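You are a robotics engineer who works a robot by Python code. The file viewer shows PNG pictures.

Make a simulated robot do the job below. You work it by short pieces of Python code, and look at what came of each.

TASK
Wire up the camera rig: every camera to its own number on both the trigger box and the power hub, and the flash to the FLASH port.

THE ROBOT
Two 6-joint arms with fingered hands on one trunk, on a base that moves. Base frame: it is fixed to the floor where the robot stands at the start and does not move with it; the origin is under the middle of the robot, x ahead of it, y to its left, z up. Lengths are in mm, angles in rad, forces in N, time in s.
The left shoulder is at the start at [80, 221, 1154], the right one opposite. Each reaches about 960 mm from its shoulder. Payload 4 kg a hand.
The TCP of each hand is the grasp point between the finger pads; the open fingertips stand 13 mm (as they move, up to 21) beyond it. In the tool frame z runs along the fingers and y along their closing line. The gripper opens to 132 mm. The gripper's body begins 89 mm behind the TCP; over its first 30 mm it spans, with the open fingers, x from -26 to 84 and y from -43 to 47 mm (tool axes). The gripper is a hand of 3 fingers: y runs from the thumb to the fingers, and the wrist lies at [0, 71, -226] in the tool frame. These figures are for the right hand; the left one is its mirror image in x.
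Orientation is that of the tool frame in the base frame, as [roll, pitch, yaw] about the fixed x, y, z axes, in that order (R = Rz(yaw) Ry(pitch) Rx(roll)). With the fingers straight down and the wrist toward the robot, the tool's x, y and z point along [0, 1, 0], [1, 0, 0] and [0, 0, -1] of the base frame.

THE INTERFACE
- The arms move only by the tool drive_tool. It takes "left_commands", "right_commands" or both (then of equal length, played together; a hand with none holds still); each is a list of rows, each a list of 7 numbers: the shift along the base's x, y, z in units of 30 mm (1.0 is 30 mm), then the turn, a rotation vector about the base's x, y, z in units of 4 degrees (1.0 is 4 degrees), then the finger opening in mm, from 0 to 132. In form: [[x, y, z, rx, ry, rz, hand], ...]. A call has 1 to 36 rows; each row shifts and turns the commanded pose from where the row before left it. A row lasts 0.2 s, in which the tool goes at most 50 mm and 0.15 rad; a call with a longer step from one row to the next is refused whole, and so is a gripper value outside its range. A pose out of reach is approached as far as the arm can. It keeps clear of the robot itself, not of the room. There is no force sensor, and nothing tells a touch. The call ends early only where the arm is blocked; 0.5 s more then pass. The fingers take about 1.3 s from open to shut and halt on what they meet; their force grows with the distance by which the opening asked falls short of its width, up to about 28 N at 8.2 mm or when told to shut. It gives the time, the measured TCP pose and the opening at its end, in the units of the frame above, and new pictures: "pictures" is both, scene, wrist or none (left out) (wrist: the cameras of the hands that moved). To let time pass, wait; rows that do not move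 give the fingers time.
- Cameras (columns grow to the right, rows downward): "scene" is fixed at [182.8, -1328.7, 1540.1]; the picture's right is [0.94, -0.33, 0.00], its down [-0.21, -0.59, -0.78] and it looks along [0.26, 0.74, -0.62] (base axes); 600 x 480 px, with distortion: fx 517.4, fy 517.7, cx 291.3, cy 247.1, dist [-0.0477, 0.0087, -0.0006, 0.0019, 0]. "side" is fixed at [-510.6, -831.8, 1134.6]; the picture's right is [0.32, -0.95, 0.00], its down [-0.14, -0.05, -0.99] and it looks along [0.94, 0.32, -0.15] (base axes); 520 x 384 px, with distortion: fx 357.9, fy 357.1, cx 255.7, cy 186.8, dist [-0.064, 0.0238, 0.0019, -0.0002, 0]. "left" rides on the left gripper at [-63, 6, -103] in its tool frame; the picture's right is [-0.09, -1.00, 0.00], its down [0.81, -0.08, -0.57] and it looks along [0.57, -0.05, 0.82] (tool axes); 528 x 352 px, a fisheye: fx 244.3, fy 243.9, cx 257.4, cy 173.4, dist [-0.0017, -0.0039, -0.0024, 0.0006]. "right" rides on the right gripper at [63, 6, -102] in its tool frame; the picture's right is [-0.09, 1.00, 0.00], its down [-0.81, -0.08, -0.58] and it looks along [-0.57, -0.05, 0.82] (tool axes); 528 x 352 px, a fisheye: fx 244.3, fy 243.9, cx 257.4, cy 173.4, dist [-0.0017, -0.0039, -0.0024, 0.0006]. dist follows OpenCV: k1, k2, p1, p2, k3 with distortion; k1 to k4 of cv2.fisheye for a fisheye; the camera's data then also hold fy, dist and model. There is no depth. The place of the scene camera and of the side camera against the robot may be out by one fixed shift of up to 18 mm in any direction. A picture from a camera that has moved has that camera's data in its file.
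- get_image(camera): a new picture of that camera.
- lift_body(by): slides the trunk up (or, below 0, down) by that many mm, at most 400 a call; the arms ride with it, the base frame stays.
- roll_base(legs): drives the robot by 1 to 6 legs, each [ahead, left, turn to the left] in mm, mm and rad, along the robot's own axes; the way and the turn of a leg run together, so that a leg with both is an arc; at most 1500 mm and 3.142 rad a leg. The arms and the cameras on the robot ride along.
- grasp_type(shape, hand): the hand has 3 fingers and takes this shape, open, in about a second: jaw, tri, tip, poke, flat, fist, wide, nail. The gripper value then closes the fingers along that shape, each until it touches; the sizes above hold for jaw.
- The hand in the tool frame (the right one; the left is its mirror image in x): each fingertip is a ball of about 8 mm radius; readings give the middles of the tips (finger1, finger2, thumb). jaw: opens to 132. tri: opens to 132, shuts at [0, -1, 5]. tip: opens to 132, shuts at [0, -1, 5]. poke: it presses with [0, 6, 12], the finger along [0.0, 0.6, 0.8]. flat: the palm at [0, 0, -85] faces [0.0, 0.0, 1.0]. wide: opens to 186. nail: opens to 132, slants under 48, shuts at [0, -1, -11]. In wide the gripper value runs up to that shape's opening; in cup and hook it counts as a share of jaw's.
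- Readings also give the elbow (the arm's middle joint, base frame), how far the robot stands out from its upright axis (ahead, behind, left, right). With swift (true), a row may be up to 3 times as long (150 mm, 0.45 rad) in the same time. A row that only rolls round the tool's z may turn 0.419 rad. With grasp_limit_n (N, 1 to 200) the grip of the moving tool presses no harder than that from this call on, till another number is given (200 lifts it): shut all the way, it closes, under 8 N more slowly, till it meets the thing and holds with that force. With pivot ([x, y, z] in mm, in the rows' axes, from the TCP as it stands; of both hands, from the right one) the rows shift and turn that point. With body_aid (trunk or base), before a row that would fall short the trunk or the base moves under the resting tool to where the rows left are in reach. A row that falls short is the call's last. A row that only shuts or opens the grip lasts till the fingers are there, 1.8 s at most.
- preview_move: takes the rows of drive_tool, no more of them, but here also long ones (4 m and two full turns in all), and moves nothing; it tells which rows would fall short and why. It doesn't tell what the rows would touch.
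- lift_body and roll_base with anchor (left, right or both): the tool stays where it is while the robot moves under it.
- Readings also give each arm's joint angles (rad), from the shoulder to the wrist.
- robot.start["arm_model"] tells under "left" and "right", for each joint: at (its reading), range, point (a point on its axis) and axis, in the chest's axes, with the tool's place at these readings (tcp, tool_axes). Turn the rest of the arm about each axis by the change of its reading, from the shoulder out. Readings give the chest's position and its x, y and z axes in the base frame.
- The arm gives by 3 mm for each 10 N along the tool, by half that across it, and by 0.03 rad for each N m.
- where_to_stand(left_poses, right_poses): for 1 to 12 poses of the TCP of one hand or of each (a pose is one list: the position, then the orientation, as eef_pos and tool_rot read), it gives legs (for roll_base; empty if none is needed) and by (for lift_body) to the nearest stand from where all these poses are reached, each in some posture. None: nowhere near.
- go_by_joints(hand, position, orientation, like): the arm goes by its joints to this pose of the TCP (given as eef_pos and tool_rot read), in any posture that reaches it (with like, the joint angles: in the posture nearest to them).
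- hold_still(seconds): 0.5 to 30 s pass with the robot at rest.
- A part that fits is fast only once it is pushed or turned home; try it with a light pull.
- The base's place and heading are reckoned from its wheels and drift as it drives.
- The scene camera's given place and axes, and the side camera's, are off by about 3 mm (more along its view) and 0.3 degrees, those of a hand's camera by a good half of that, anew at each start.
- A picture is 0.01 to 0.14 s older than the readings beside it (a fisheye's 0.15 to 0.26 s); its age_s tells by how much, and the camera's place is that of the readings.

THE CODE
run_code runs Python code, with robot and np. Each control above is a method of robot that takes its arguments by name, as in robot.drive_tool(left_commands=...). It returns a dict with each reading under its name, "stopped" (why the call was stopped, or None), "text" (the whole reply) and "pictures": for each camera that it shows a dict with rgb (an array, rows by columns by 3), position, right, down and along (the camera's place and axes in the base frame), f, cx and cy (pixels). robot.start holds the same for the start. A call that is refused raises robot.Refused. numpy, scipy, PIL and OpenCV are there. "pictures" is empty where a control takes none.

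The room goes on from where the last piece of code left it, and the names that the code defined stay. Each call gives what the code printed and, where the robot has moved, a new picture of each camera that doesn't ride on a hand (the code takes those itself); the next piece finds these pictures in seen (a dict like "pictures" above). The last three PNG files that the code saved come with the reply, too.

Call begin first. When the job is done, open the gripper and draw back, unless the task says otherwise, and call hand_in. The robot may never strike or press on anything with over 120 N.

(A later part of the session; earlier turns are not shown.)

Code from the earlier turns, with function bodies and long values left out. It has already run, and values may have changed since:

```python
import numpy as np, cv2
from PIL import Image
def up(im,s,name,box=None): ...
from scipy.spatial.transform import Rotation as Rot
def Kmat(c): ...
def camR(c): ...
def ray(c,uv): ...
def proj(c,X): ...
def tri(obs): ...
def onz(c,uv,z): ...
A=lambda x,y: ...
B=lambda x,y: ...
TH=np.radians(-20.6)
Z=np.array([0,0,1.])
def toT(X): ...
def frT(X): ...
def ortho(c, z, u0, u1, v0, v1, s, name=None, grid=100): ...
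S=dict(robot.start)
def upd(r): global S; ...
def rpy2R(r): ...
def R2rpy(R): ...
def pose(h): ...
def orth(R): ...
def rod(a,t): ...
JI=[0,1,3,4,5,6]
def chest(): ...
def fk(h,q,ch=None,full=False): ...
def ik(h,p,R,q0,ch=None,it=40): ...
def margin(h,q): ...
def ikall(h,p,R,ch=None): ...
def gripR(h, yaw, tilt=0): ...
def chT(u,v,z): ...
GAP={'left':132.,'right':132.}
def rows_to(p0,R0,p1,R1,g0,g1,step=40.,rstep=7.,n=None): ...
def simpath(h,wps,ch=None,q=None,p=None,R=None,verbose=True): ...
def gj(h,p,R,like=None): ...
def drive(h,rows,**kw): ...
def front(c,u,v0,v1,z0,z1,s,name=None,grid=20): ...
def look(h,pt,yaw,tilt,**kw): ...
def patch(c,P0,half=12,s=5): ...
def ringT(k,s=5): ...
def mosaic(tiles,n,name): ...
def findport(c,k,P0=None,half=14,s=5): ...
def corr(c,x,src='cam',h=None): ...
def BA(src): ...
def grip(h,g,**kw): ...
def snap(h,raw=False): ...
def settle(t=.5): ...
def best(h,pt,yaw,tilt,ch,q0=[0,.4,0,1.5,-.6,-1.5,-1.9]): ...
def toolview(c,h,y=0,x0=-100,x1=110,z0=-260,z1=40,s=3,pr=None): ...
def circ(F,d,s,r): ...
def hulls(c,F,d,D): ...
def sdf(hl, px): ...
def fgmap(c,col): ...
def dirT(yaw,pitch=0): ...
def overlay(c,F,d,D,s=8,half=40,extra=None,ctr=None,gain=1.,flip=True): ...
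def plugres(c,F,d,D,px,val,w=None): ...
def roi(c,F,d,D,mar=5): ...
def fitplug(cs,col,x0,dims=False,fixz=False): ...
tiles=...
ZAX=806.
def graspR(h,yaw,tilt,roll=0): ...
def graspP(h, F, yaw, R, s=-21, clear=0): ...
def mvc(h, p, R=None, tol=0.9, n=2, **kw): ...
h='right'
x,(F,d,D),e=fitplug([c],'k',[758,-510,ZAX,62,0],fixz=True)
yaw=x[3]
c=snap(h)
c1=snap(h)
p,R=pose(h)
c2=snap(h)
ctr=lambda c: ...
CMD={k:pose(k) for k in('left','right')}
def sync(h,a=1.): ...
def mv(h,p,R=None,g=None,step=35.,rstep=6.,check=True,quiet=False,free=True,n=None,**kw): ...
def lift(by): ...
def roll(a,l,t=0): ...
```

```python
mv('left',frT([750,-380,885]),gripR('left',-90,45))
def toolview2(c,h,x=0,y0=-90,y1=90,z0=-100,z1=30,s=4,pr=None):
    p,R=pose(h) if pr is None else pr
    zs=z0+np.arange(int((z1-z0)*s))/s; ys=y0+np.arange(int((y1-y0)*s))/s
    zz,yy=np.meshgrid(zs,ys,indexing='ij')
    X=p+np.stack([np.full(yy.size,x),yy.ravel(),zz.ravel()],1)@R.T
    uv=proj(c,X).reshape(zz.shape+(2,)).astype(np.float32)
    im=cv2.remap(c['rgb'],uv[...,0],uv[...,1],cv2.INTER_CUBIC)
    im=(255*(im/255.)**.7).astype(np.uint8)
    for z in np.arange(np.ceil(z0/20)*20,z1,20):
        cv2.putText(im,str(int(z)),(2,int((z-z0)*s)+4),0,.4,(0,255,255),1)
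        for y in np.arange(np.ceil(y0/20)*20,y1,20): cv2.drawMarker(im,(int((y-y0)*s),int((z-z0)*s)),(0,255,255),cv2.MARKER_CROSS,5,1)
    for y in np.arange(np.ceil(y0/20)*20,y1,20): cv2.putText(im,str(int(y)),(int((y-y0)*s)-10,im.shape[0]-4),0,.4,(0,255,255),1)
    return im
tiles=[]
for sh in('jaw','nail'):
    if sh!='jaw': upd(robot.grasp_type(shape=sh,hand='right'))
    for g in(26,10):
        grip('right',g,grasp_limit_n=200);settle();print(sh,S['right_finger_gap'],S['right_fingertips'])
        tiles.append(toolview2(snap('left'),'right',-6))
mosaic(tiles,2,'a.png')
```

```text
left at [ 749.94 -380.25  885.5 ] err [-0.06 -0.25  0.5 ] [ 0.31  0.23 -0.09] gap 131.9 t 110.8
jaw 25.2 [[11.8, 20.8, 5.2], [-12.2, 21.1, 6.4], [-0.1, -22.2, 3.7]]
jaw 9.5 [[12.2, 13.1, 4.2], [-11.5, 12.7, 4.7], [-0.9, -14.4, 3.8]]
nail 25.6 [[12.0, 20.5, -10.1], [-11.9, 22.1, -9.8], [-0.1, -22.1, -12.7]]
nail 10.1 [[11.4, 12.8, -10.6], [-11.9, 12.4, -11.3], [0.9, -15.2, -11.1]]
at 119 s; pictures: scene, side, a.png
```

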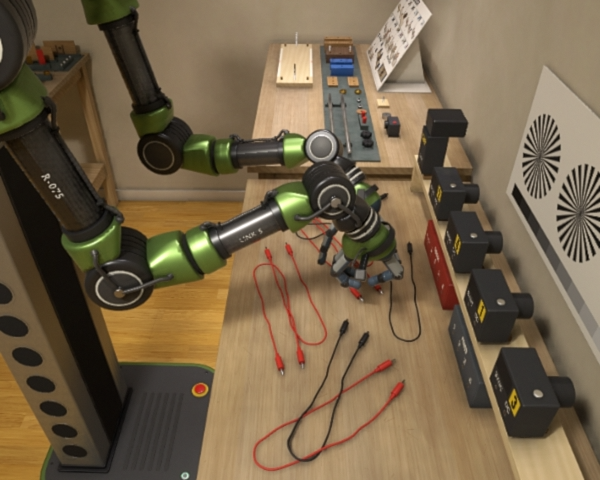

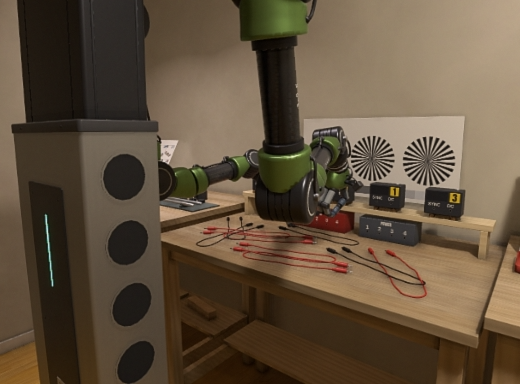

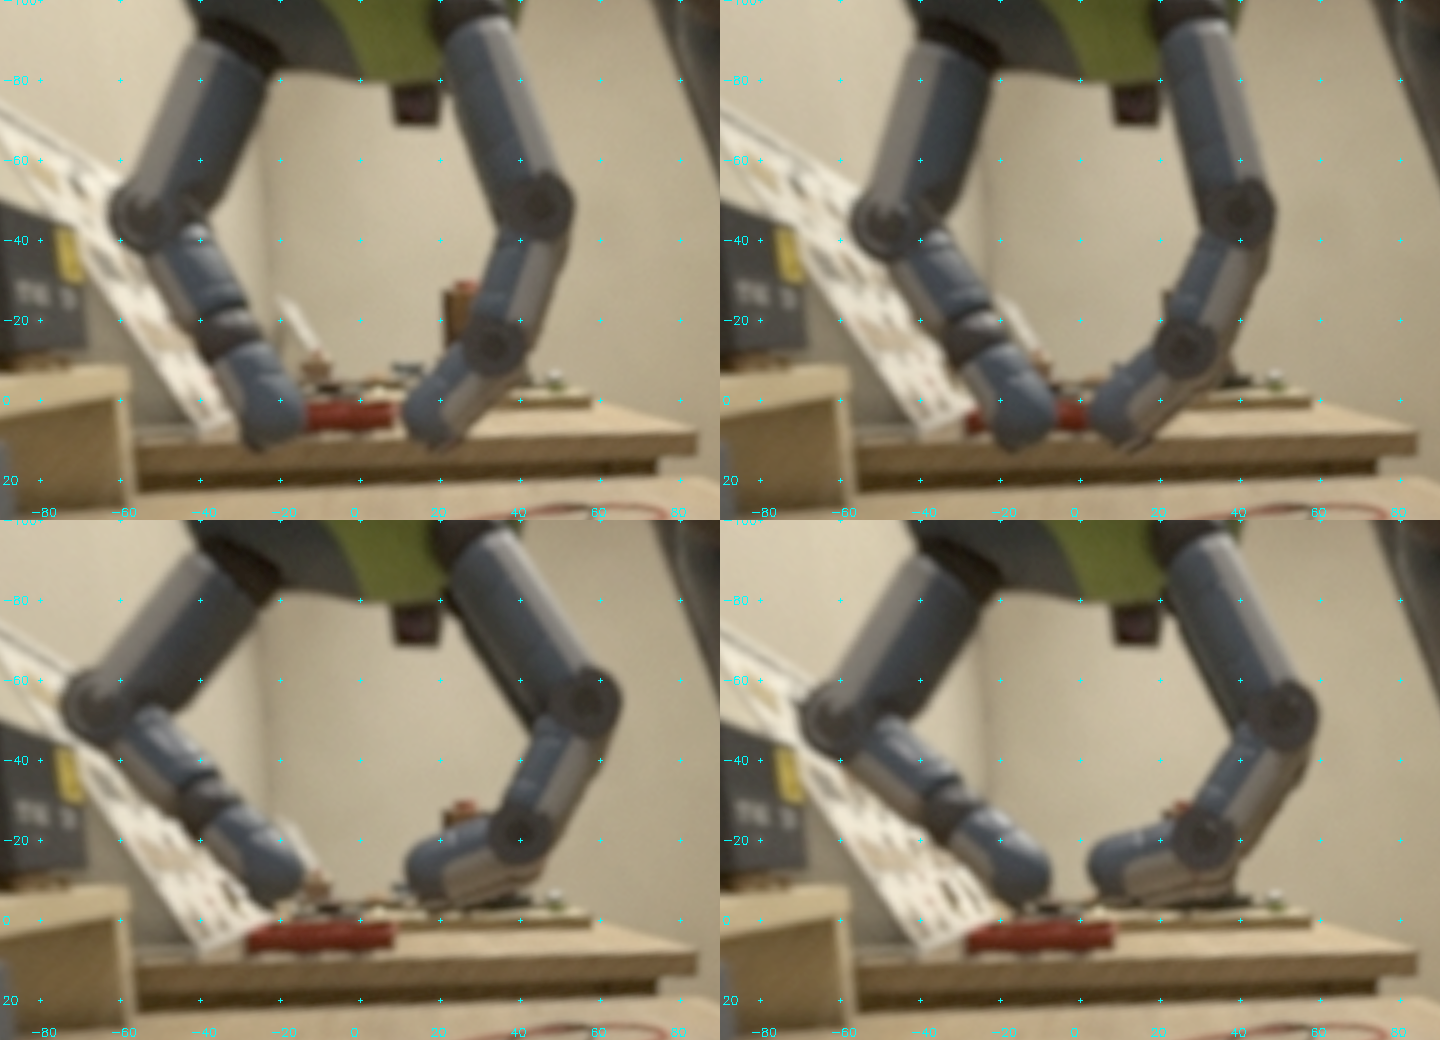

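```python
mv('left',frT([720,-200,950]),gripR('left',-60,25))
TIPS=np.array([[12,18,-10.5],[-12,18,-10.5],[0,-19,-12.3]]);ZT=801.
def graspP(h,F,yaw,R,s=-21,clear=0):
    d=dirT(yaw);mid=R@np.array([0,-.7,-10.])
    p=F+d*s-mid; p[2]=ZT+8+clear-(TIPS@R.T)[:,2].min()
    return p
h='right';F=frT([758,-511,ZAX]);yaw=62.
R=graspR(h,yaw,5,3)
mv(h,graspP(h,F,yaw,R,clear=30),R,g=24);settle()
c=snap(h)
x,(F,d,D),e=fitplug([c],'k',[758,-511,ZAX,62,0],fixz=True);print(x,e,S['right_fingertips'])
Image.fromarray(overlay(c,F,d,D,s=5,half=90)).save('a.png')
```

```text
left at [ 717.26 -198.1   948.1 ] err [-2.74  1.9  -1.9 ] [ 0.08 -0.11  0.22] gap 131.9 t 121.3
right at [ 749.29 -528.88  829.2 ] err [ 1.82 -0.68  0.54] [-0.01 -0.25  0.13] gap 24.1 t 122.7
[ 759.27 -510.66  806.05   61.2     0.2 ] 0.4205542062786564 [[11.6, 20.3, -11.0], [-12.0, 19.5, -11.5], [0.1, -21.7, -11.4]]
at 123 s; pictures: scene, side, a.png
```

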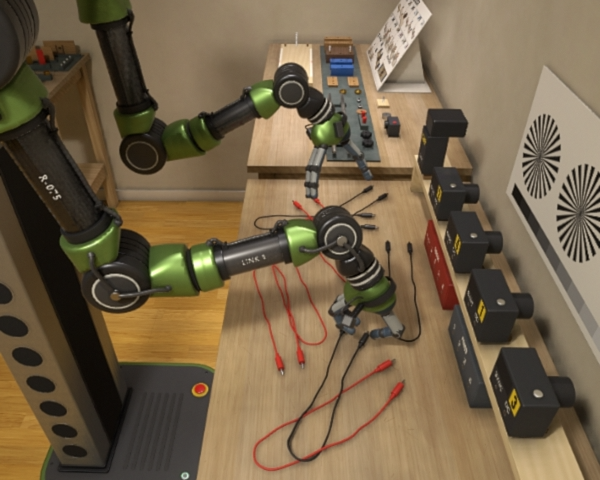

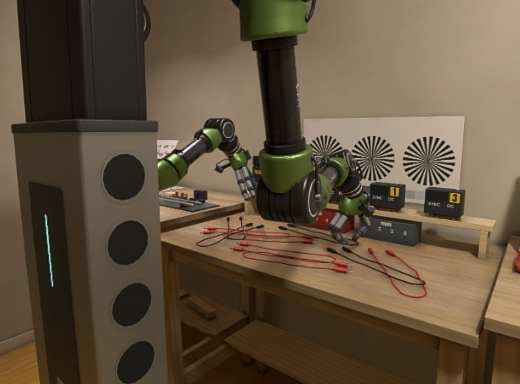

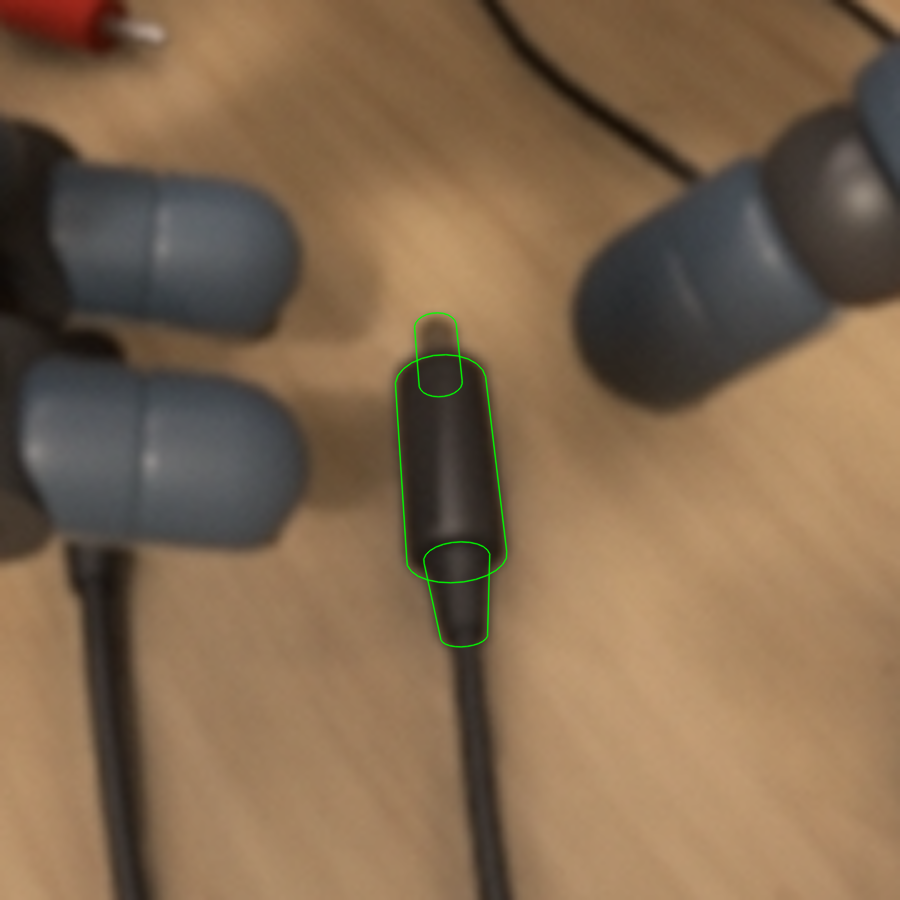

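```python
F=frT([723,-479,ZAX]);yaw=69.
R=graspR(h,yaw,5,3)
mv(h,graspP(h,F,yaw,R,clear=25),R,g=21);settle()
c=snap(h)
x,(F,d,D),e=fitplug([c],'k',[723,-479,ZAX,69,0],fixz=True);print(x,e,S['right_fingertips'])
t0=overlay(c,F,d,D,s=5,half=70)
yaw=x[3];R=graspR(h,yaw,5,3)
mv(h,graspP(h,F,yaw,R,clear=8),R,step=10)
for cl_ in(3,0,-2):
    mv(h,graspP(h,F,yaw,R,clear=cl_),R,step=10,free=False);print(S['right_fingertips'])
settle();c=snap(h)
Image.fromarray(np.hstack([t0,overlay(c,F,d,D,s=5,half=70)])).save('a.png')
```

```text
right at [ 716.32 -498.01  823.7 ] err [ 1.68 -0.66  0.04] [ 0.15 -0.06 -0.09] gap 19.9 t 124.2
[ 722.55 -480.64  806.06   69.45    0.21] 0.5026316711305278 [[12.3, 19.1, -9.6], [-11.3, 18.7, -10.6], [-0.2, -18.7, -11.3]]
right at [ 713.06 -498.7   807.  ] err [-1.28  0.35  0.34] [0.12 0.02 0.04] gap 20.2 t 125.7
right at [ 714.32 -499.51  801.8 ] err [-0.01 -0.45  0.14] [0.12 0.02 0.04] gap 20.2 t 126.3
[[12.3, 19.1, -9.6], [-11.3, 18.7, -10.6], [-0.2, -18.7, -11.3]]
right at [ 716.14 -499.79  800.4 ] err [ 1.8  -0.73  1.74] [ 0.08 -0.09  0.09] gap 20.7 t 127.0
[[12.3, 19.1, -9.6], [-11.3, 18.7, -10.6], [-0.2, -18.7, -11.3]]
right at [ 715.57 -499.15  799.2 ] err [ 1.24 -0.09  2.54] [ 0.08 -0.09  0.09] gap 21.6 t 127.5
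[[12.3, 19.1, -9.6], [-11.3, 18.7, -10.6], [0.2, -19.2, -13.4]]
at 128 s; pictures: scene, side, a.png
```

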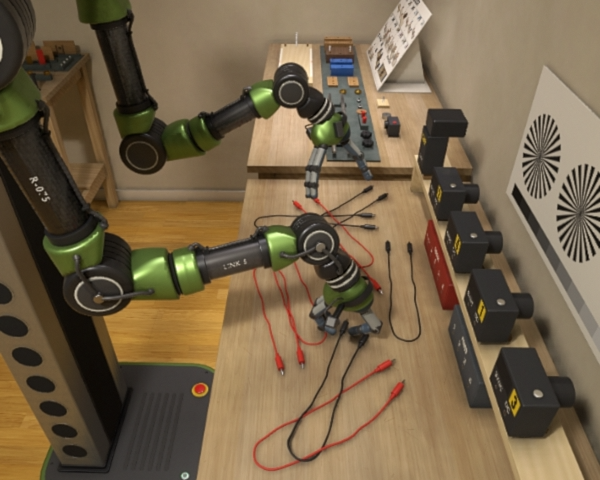

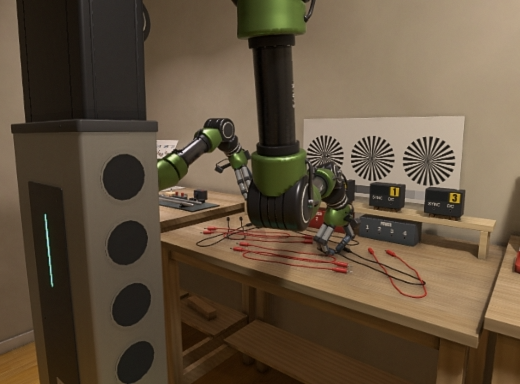

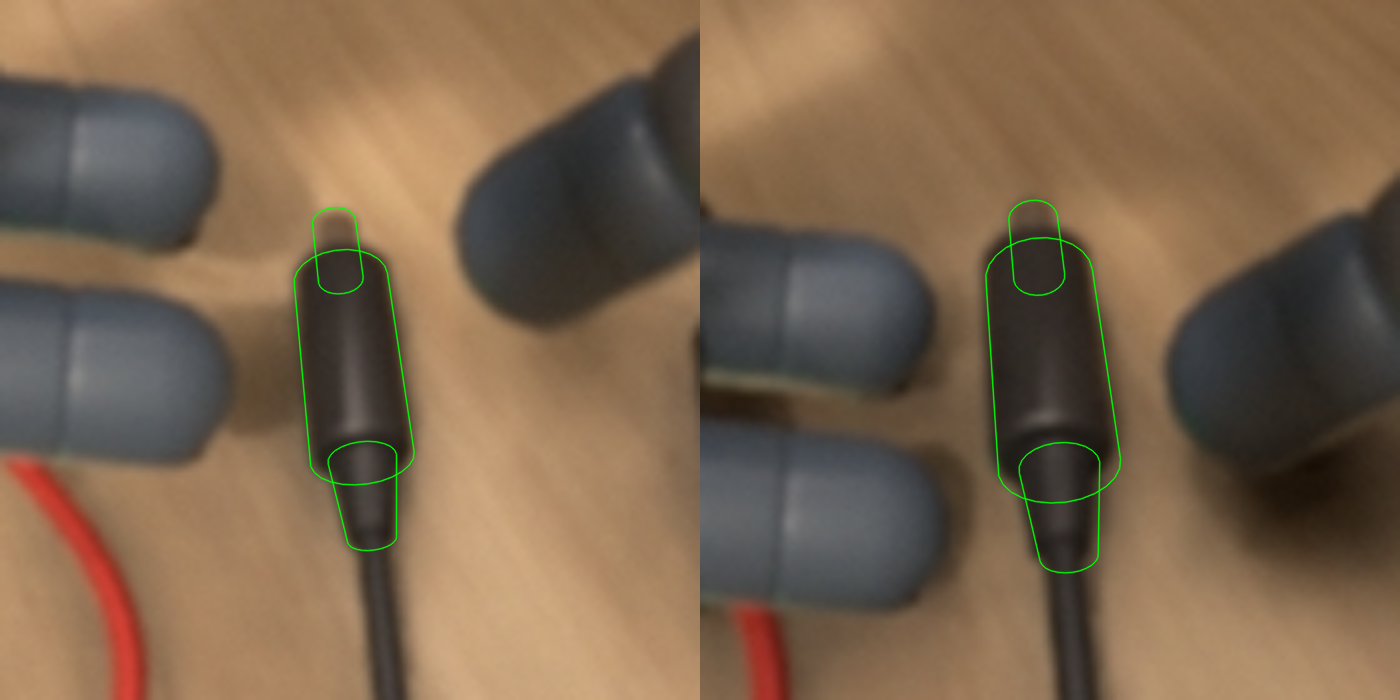

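```python
grip(h,0,grasp_limit_n=5);print(S['right_finger_gap'],S['right_fingertips'],toT(pose(h)[0]))
c1=snap(h)
p,R=CMD[h]
mv(h,p+Z*32,R,step=8);print(S['right_fingertips'])
settle();c2=snap(h)
ctr=lambda c:c['tcp']-c['R'][:,2]*10
Image.fromarray(np.hstack([overlay(c,None,d,D,s=5,half=70,ctr=ctr(c),gain=1.4) for c in(c1,c2)])).save('a.png')
```

```text
7.0 [[11.9, 10.4, -11.1], [-12.4, 10.6, -11.4], [-0.1, -11.1, -12.8]] [ 715.4  -498.68  799.3 ]
right at [ 715.31 -499.57  828.5 ] err [ 0.97 -0.51 -0.16] [ 0.08 -0.09  0.09] gap 6.4 t 130.8
[[11.9, 10.4, -11.1], [-12.4, 10.6, -11.4], [-0.1, -11.1, -12.8]]
at 131 s; pictures: scene, side, a.png
```

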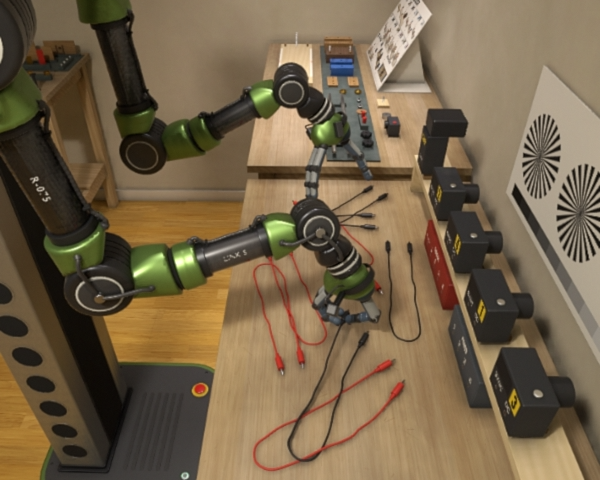

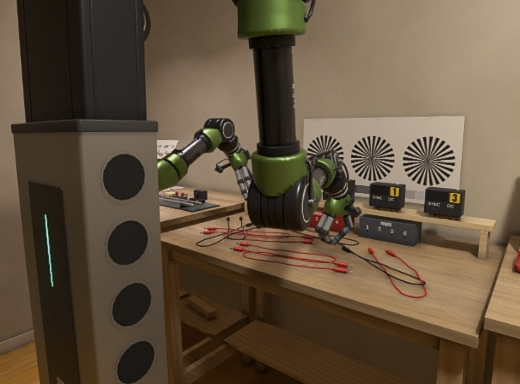

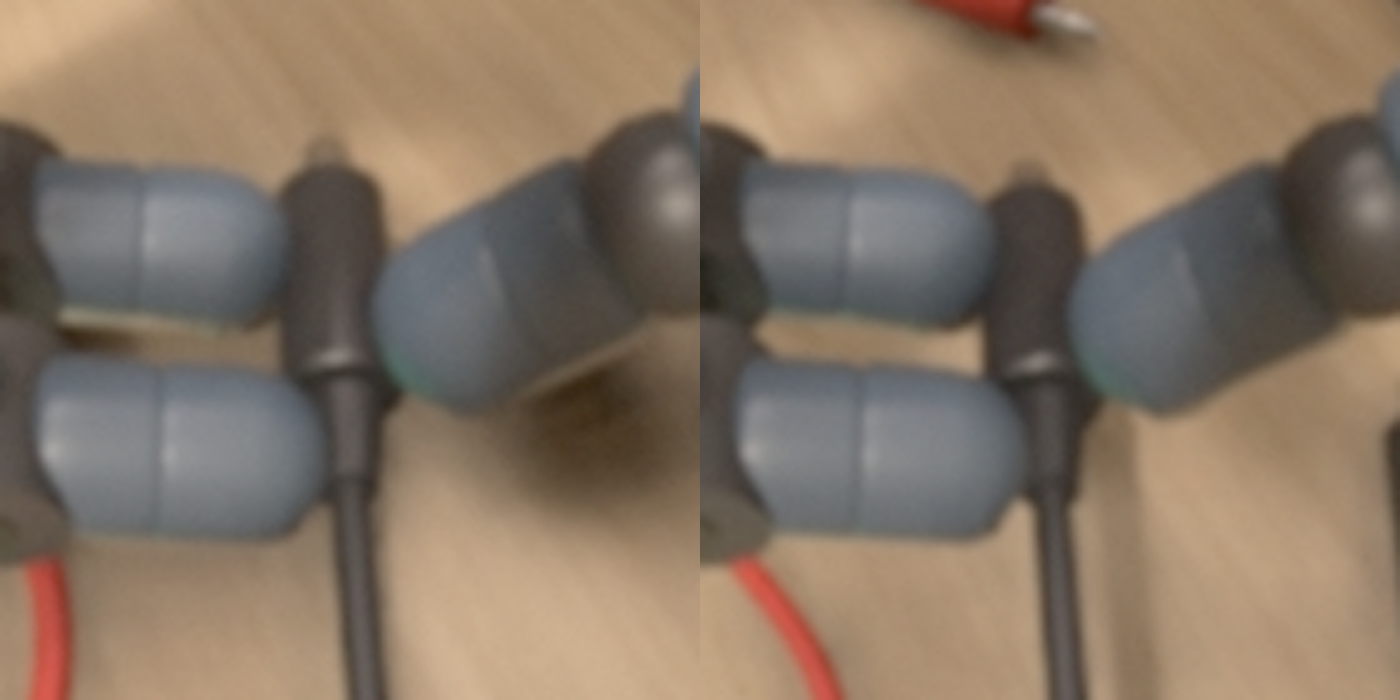

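```python
mv(h,frT([750,-480,870]),graspR(h,45,5,3),step=15,rstep=4)
mv('left',frT([750,-385,860]),gripR('left',-90,45));settle()
c2=snap(h);c3=snap('left');print(S['right_finger_gap'],S['right_fingertips'])
Image.fromarray(np.hstack([overlay(c2,None,d,D,s=5,half=70,ctr=ctr(c2),gain=1.4),overlay(c3,None,d,D,s=10,half=35,ctr=ctr(c2),gain=1.4)])).save('a.png')
```

```text
right at [ 749.4  -480.56  870.8 ] err [-0.6  -0.56  0.8 ] [-0.21  0.21 -0.04] gap 3.4 t 133.3
left at [ 748.33 -385.35  859.6 ] err [-1.67 -0.35 -0.4 ] [ 0.14 -0.11  0.12] gap 131.9 t 135.2
0.0 [[11.6, 4.2, -11.7], [-12.1, 3.3, -11.3], [-0.3, -5.0, -13.5]]
at 136 s; pictures: scene, side, a.png
```

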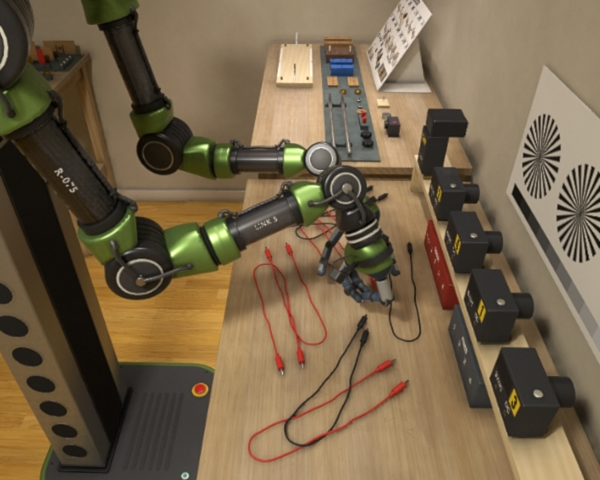

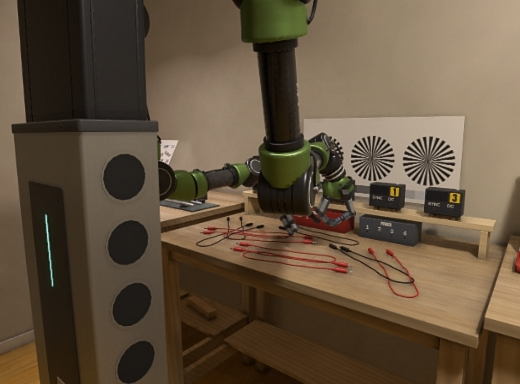

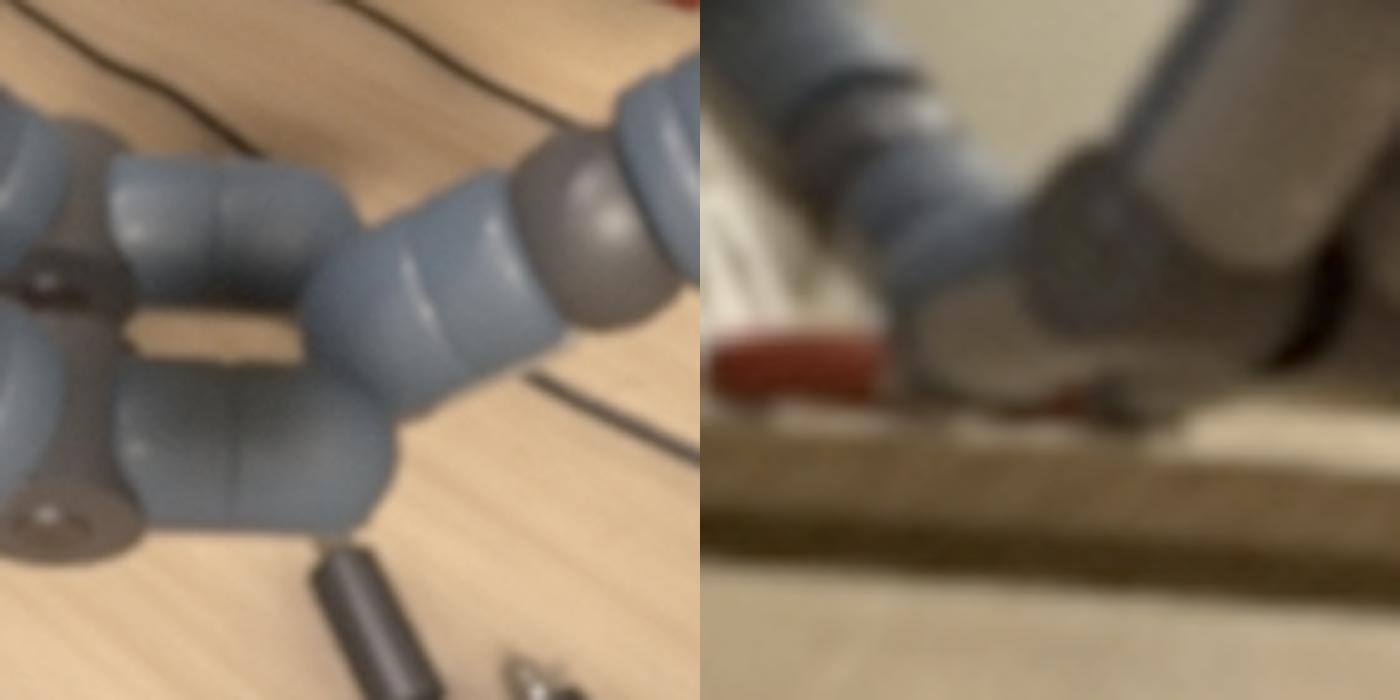

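```python
mv('left',frT([720,-250,920]),gripR('left',-80,35))
mv(h,frT([750,-490,850]),graspR(h,65,0,0),g=24,grasp_limit_n=200);settle()
c=snap(h)
Image.fromarray(ortho(c,ZAX,690,850,-580,-420,5,grid=20)).save('a.png')
```

```text
left at [ 720.22 -250.3   919.1 ] err [ 0.22 -0.3  -0.9 ] [ 0.06 -0.07 -0.07] gap 131.9 t 139.4
right at [ 749.57 -490.11  850.2 ] err [-0.43 -0.11  0.2 ] [ 0.11  0.11 -0.02] gap 23.3 t 140.7
at 141 s; pictures: scene, side, a.png
```

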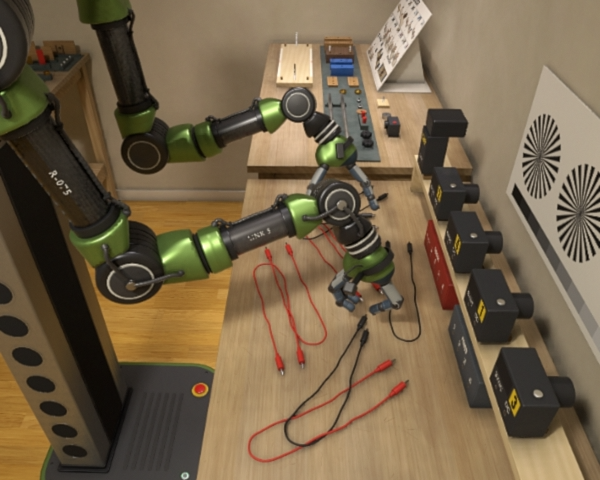

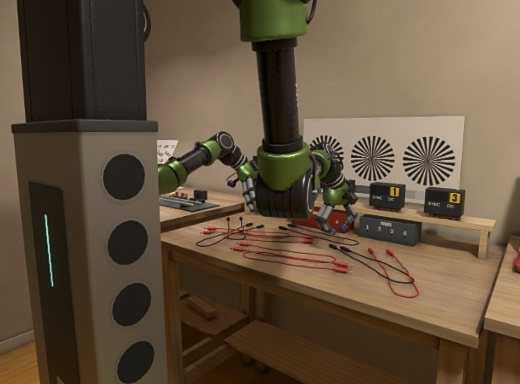

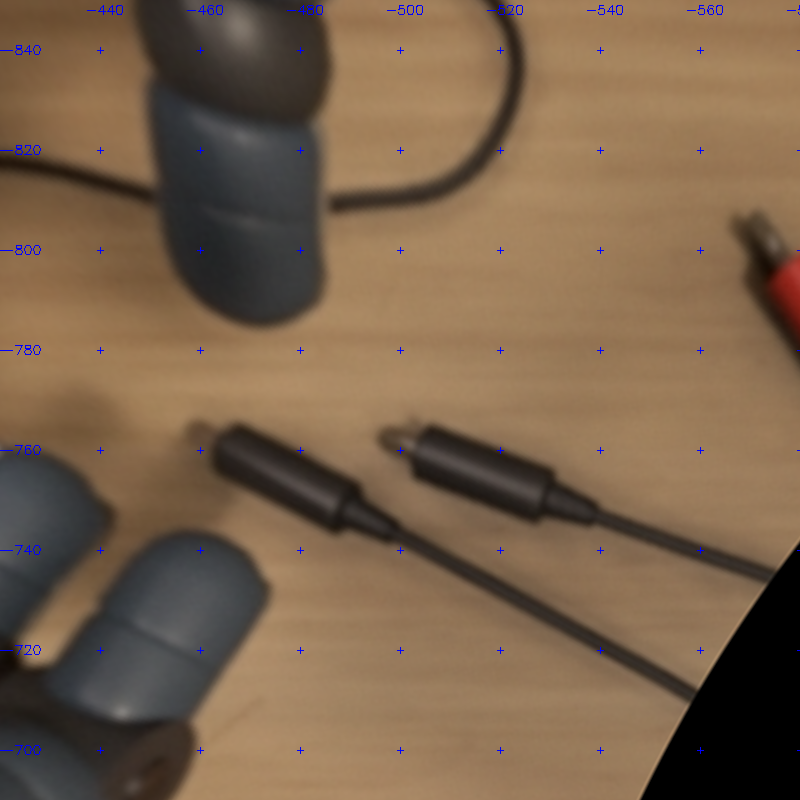

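```python
F=frT([796,-577,ZAX]);yaw=34.
R=graspR(h,yaw,0,2)
mv(h,graspP(h,F,yaw,R,clear=25),R,g=22);settle()
c=snap(h)
x,(F,d,D),e=fitplug([c],'r',[796,-577,ZAX,34,0],fixz=True);print(x,e,S['right_fingertips'])
mv('left',frT([790,-450,845]),gripR('left',-88,45));settle()
c3=snap('left')
x2,(F2,d2,_),e=fitplug([c,c3],'r',x);print(x2,e)
Image.fromarray(np.hstack([overlay(c,F2,d2,D,s=5,half=70),overlay(c3,F2,d2,D,s=7,half=50)])).save('a.png')
```

```text
right at [ 777.83 -588.03  822.2 ] err [-0.18 -0.15 -0.68] [-0.14 -0.03 -0.07] gap 21.6 t 142.9
[ 794.98 -577.03  806.04   34.45    0.28] 0.28125407346216996 [[11.9, 19.9, -11.3], [-12.9, 19.5, -10.7], [-0.2, -19.8, -12.5]]
left at [ 789.76 -450.11  844.7 ] err [-0.24 -0.11 -0.3 ] [ 0.13  0.11 -0.02] gap 131.9 t 145.5
[ 794.26 -577.42  807.65   34.59    1.95] 0.4236430920406708
at 146 s; pictures: scene, side, a.png
```

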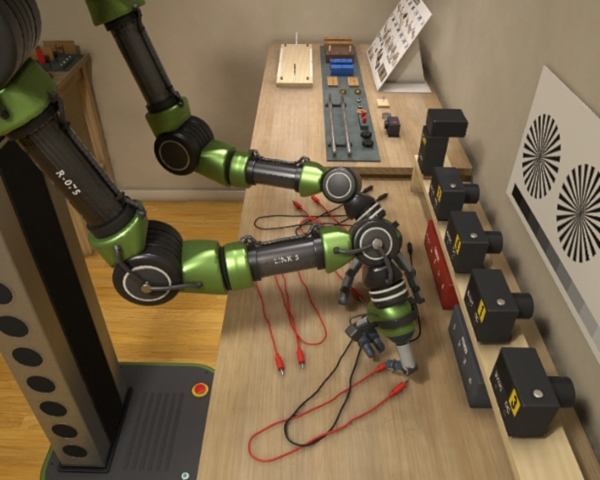

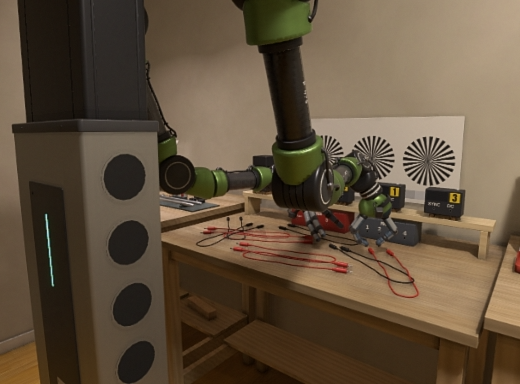

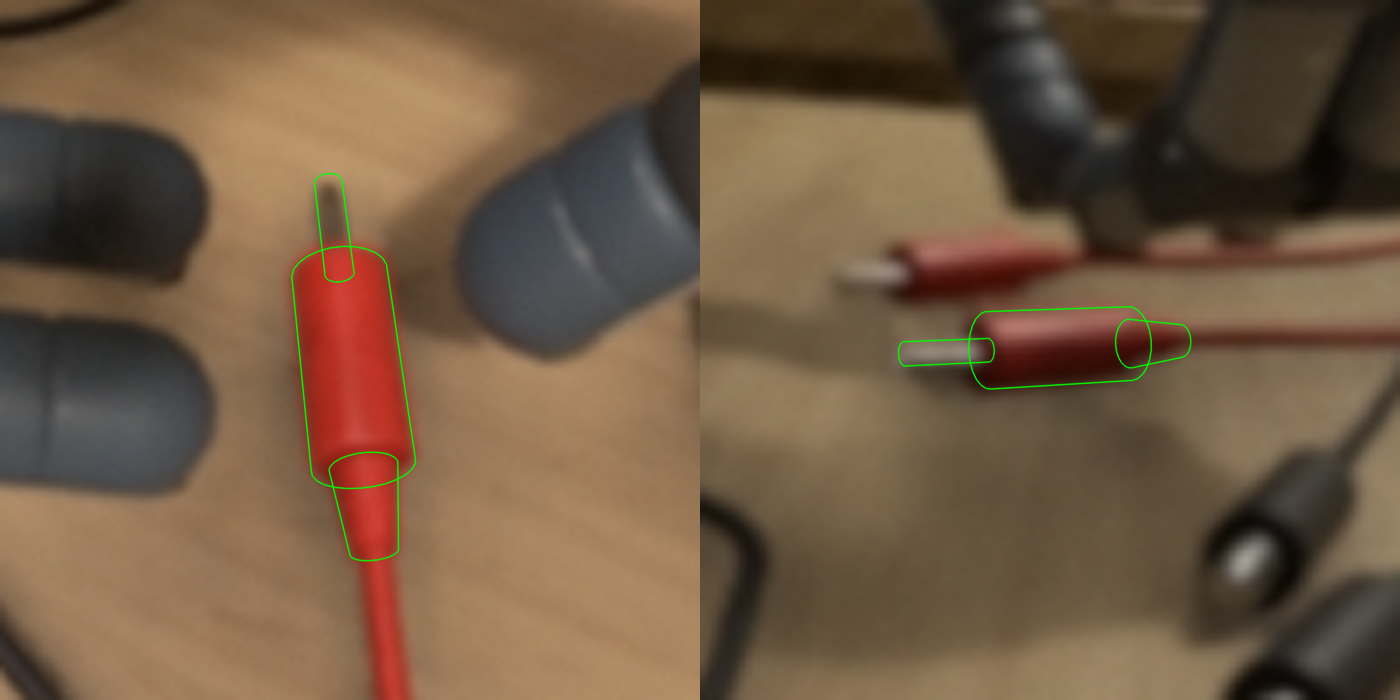

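```python
F=(F+F2)/2;yaw=x[3];R=graspR(h,yaw,0,2)
mv(h,graspP(h,F,yaw,R,clear=6),R,step=10)
for cl_ in(1,-4):
    mv(h,graspP(h,F,yaw,R,clear=cl_),R,step=10,free=False);print(S['right_fingertips'])
def both():
    a=snap('right');b=snap('left');print(S['time_s'],S['right_finger_gap'],S['right_fingertips'])
    return np.vstack([overlay(a,None,d,D,s=4,half=45,ctr=ctr(a),gain=1.3),overlay(b,None,d,D,s=6,half=30,ctr=ctr(a),gain=1.4)])
tiles=[both()]
grip(h,0,grasp_limit_n=5);tiles.append(both())
p,R=CMD[h]
mv(h,p+Z*20,R,step=8);tiles.append(both())
settle(3);tiles.append(both())
mosaic(tiles,4,'a.png')
```

```text
right at [ 778.18 -588.11  804.3 ] err [1.47 0.13 0.42] [-0.13  0.05 -0.18] gap 21.6 t 146.9
right at [ 776.39 -589.32  799.5 ] err [-0.32 -1.08  0.62] [-0.09  0.   -0.18] gap 21.6 t 147.6
[[11.9, 19.9, -11.3], [-12.9, 19.5, -10.7], [-0.2, -19.8, -12.5]]
right at [ 777.17 -589.13  796.6 ] err [ 0.46 -0.89  2.72] [-0.36 -0.32 -0.18] gap 23.0 t 148.3
[[11.9, 19.9, -11.3], [-12.9, 19.5, -10.7], [-1.0, -19.1, -13.4]]
148.3 23.0 [[11.9, 19.9, -11.3], [-12.9, 19.5, -10.7], [-1.0, -19.1, -13.4]]
149.8 8.9 [[12.6, 9.5, -11.4], [-12.1, 10.5, -11.2], [-0.5, -13.4, -13.8]]
right at [ 776.27 -587.86  815.3 ] err [-0.44  0.38  1.42] [-0.21  0.07 -0.12] gap 7.7 t 151.1
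151.1 7.7 [[11.6, 8.9, -11.9], [-12.1, 10.5, -11.2], [0.2, -11.0, -14.2]]
154.1 0.2 [[11.9, 3.1, -11.5], [-12.6, 3.5, -11.9], [0.5, -5.7, -12.6]]
at 154 s; pictures: scene, side, a.png
```

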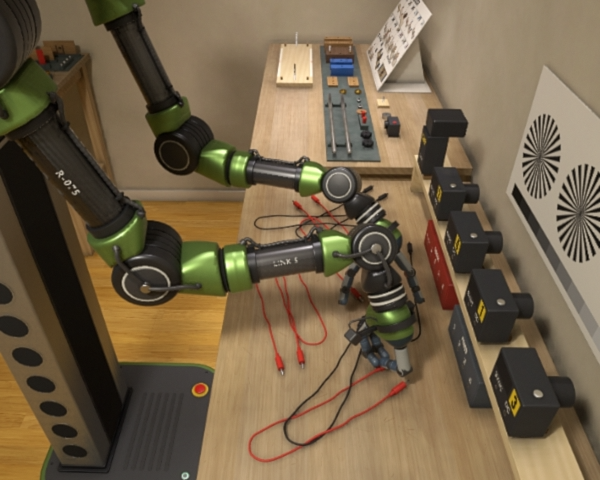

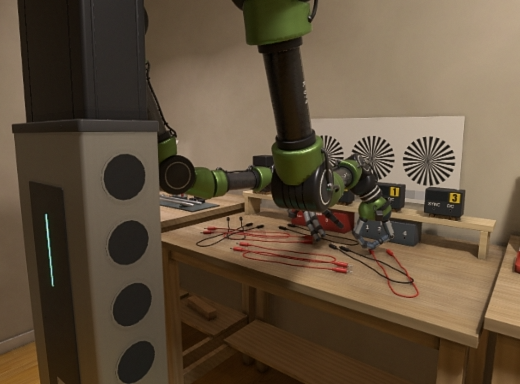

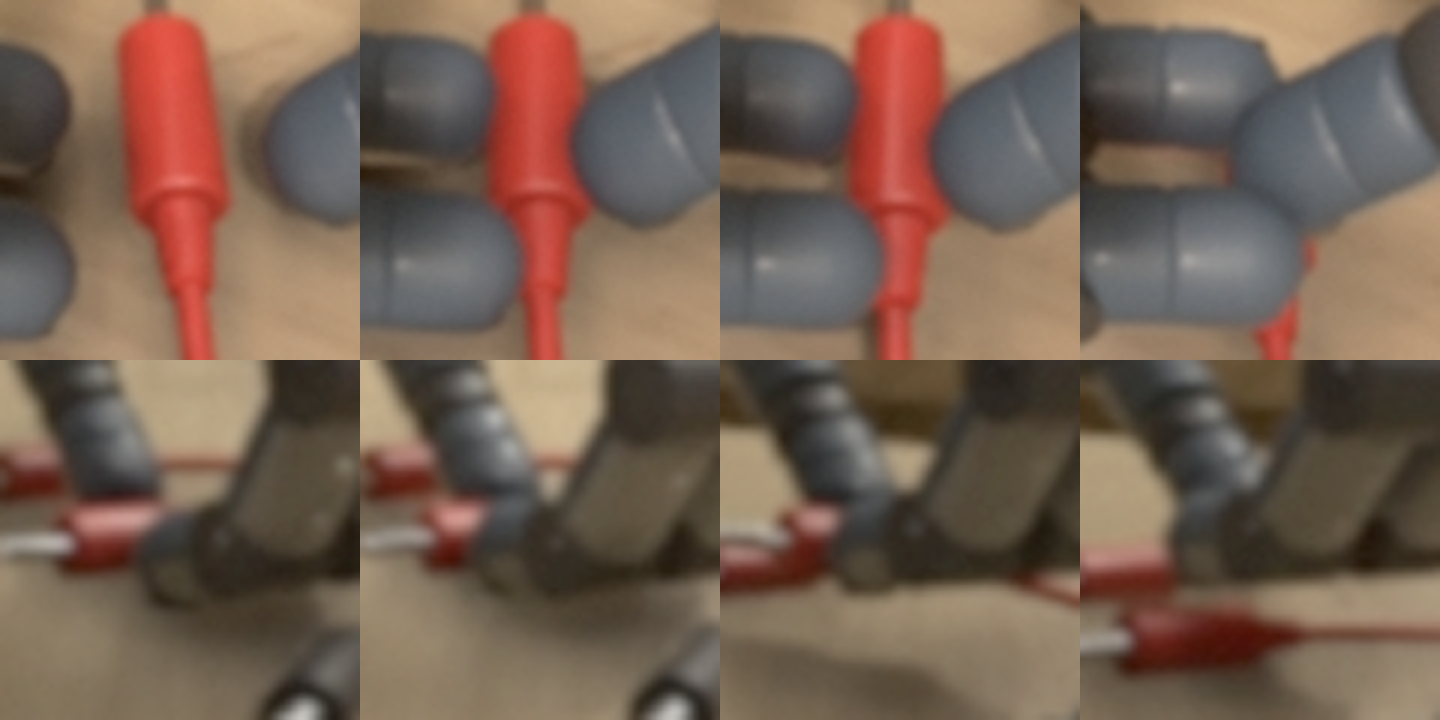

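```python
def locate(h,col,x0,tilt=0,rl=2,clear=22,g=22,s=-21):
    F=frT([x0[0],x0[1],ZAX]);R=graspR(h,x0[2],tilt,rl)
    mv(h,graspP(h,F,x0[2],R,s=s,clear=clear),R,g=g,grasp_limit_n=200,quiet=True);settle()
    c=snap(h)
    x,(F,d,D),e=fitplug([c],col,[x0[0],x0[1],ZAX,x0[2],0],fixz=True);print('plug',x,'%.2f'%e)
    return x,overlay(c,F,d,D,s=3,half=60)
def setdown(h,x,tilt=0,rl=2,s=-21,press=4):
    F=frT(x[:3]);R=graspR(h,x[3],tilt,rl)
    mv(h,graspP(h,F,x[3],R,s=s,clear=6),R,step=10,quiet=True)
    mv(h,graspP(h,F,x[3],R,s=s,clear=-press),R,step=5,free=False);print(S[h+'_fingertips'])
ZAX=806.7
x,t0=locate(h,'r',[795,-577,32])
setdown(h,x,2,2,-19)
tiles=[both()]
grip(h,0,grasp_limit_n=1.5);tiles.append(both())
if S['right_finger_gap']>12: grip(h,0);tiles[-1]=both()
p,R=CMD[h]
mv(h,p+Z*20,R,step=8);tiles.append(both())
for i in range(5):
    settle(2.5);tiles.append(both())
    if S['right_finger_gap']<2: break
mosaic(tiles,4,'a.png')
```

```text
plug [ 797.11 -577.37  806.76   31.38    0.29] 0.30
right at [ 782.3  -586.56  797.9 ] err [ 1.66 -0.37  3.6 ] [ 0.12 -0.34  0.15] gap 22.2 t 157.3
[[11.5, 18.7, -11.0], [-11.7, 19.6, -9.9], [-0.5, -18.6, -12.8]]
157.3 22.2 [[11.5, 18.7, -11.0], [-11.7, 19.6, -9.9], [-0.5, -18.6, -12.8]]
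158.4 8.9 [[12.4, 11.6, -11.4], [-12.1, 10.7, -10.7], [-0.1, -12.9, -13.0]]
right at [ 781.24 -587.17  813.3 ] err [ 0.6  -0.98 -1.  ] [0.24 0.01 0.11] gap 0.0 t 159.6
159.6 0.0 [[11.7, 6.9, -11.3], [-11.3, 6.2, -10.7], [-0.7, -8.4, -12.4]]
162.1 0.0 [[12.5, 4.2, -11.5], [-11.7, 3.8, -10.9], [-0.1, -6.5, -11.1]]
at 162 s; pictures: scene, side, a.png
```

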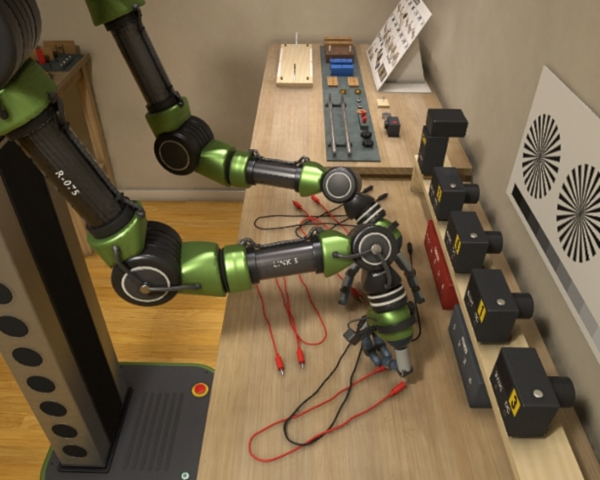

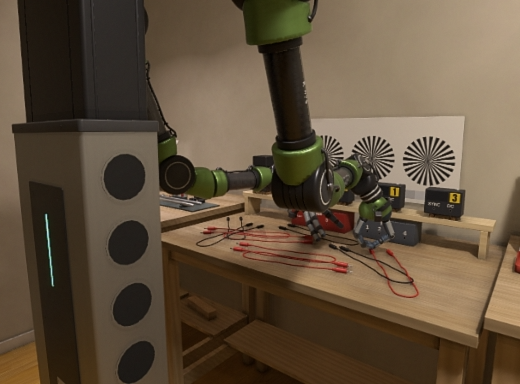

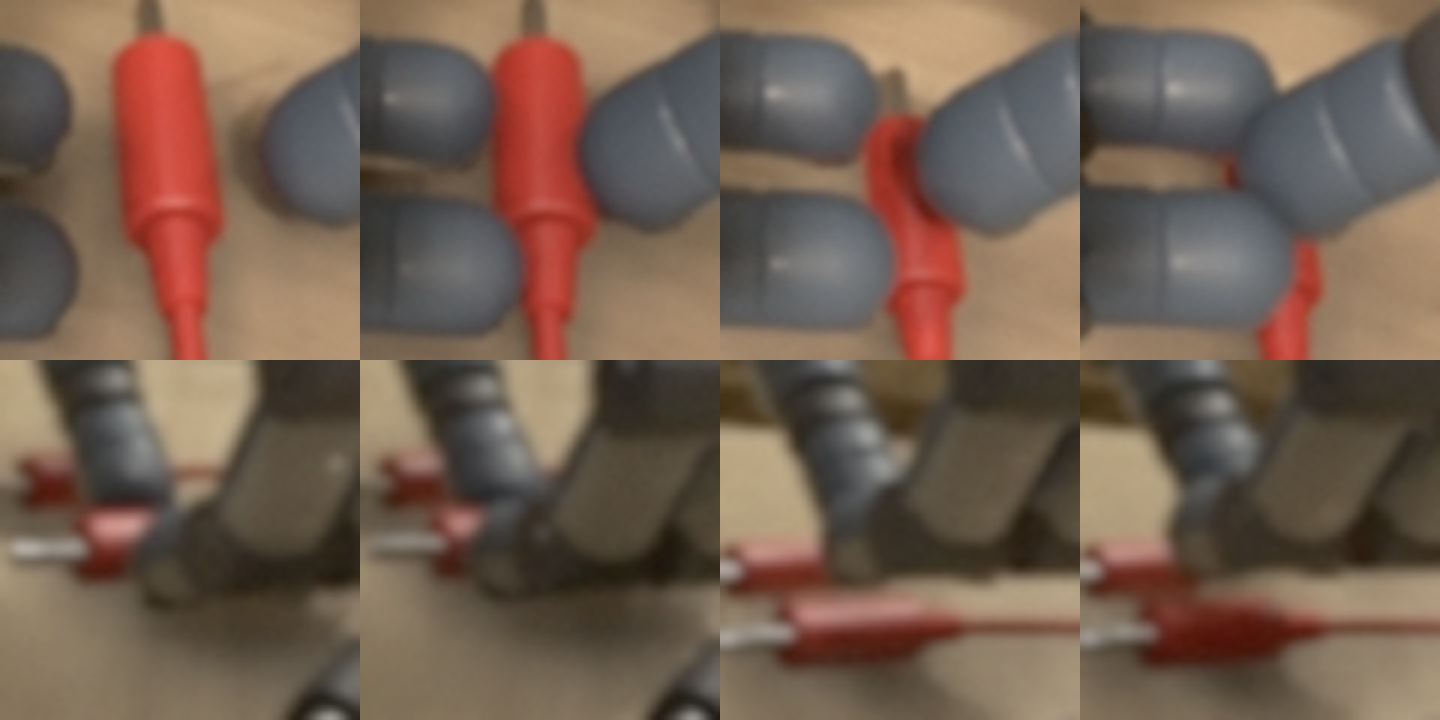

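```python
def own(h,half=45,s=4):
    a=snap(h);print(' t',S['time_s'],'gap',S[h+'_finger_gap'],S[h+'_fingertips'])
    im=overlay(a,None,d,D,s=s,half=half,ctr=ctr(a)-a['R'][:,0]*(4 if h=='right' else -4),gain=1.3)
    cv2.putText(im,'%.1f'%S['time_s'],(4,16),0,.5,(255,255,255),1);return im
def creeptest(h,col,x0,force,tilt=0,rl=2,s=-13,press=1.5,dt=1.,n=7,lift=16):
    x,t0=locate(h,col,x0)
    setdown(h,x,tilt,rl,s,press)
    grip(h,0,grasp_limit_n=force)
    if S[h+'_finger_gap']>12: grip(h,0)
    tiles=[own(h)]
    p,R=CMD[h]
    mv(h,p+Z*lift,R,step=8,quiet=True);tiles.append(own(h))
    for i in range(n-1):
        if S[h+'_finger_gap']<2: break
        settle(dt);tiles.append(own(h))
    mosaic(tiles,4,'a.png');return x
x=creeptest(h,'r',[797,-577,31],3)
```

```text
plug [ 797.79 -578.4   806.75   31.16    0.29] 0.29
right at [ 786.99 -585.12  798.7 ] err [ 0.86 -0.89  2.32] [-0.28 -0.24 -0.27] gap 22.2 t 165.1
[[12.2, 18.9, -11.2], [-11.8, 19.0, -11.1], [0.1, -20.0, -12.3]]
 t 166.2 gap 9.0 [[12.4, 11.3, -10.8], [-11.5, 12.2, -10.3], [-0.1, -14.0, -12.4]]
 t 167.3 gap 8.2 [[12.4, 11.3, -10.8], [-11.5, 12.2, -10.3], [-0.2, -12.9, -11.6]]
 t 168.3 gap 8.2 [[12.4, 11.3, -10.8], [-11.5, 12.2, -10.3], [-0.2, -12.9, -11.6]]
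 t 169.3 gap 8.2 [[12.4, 11.3, -10.8], [-11.5, 12.2, -10.3], [-0.2, -12.9, -11.6]]
 t 170.3 gap 8.2 [[12.4, 11.3, -10.8], [-11.5, 12.2, -10.3], [-0.2, -12.9, -11.6]]
 t 171.3 gap 8.2 [[12.4, 11.3, -10.8], [-11.5, 12.2, -10.3], [-0.2, -12.9, -11.6]]
 t 172.3 gap 8.2 [[12.4, 11.3, -10.8], [-11.5, 12.2, -10.3], [-0.2, -12.9, -11.6]]
 t 173.3 gap 8.2 [[12.4, 11.3, -10.8], [-11.5, 12.2, -10.3], [-0.2, -12.9, -11.6]]
at 173 s; pictures: scene, side, a.png
```

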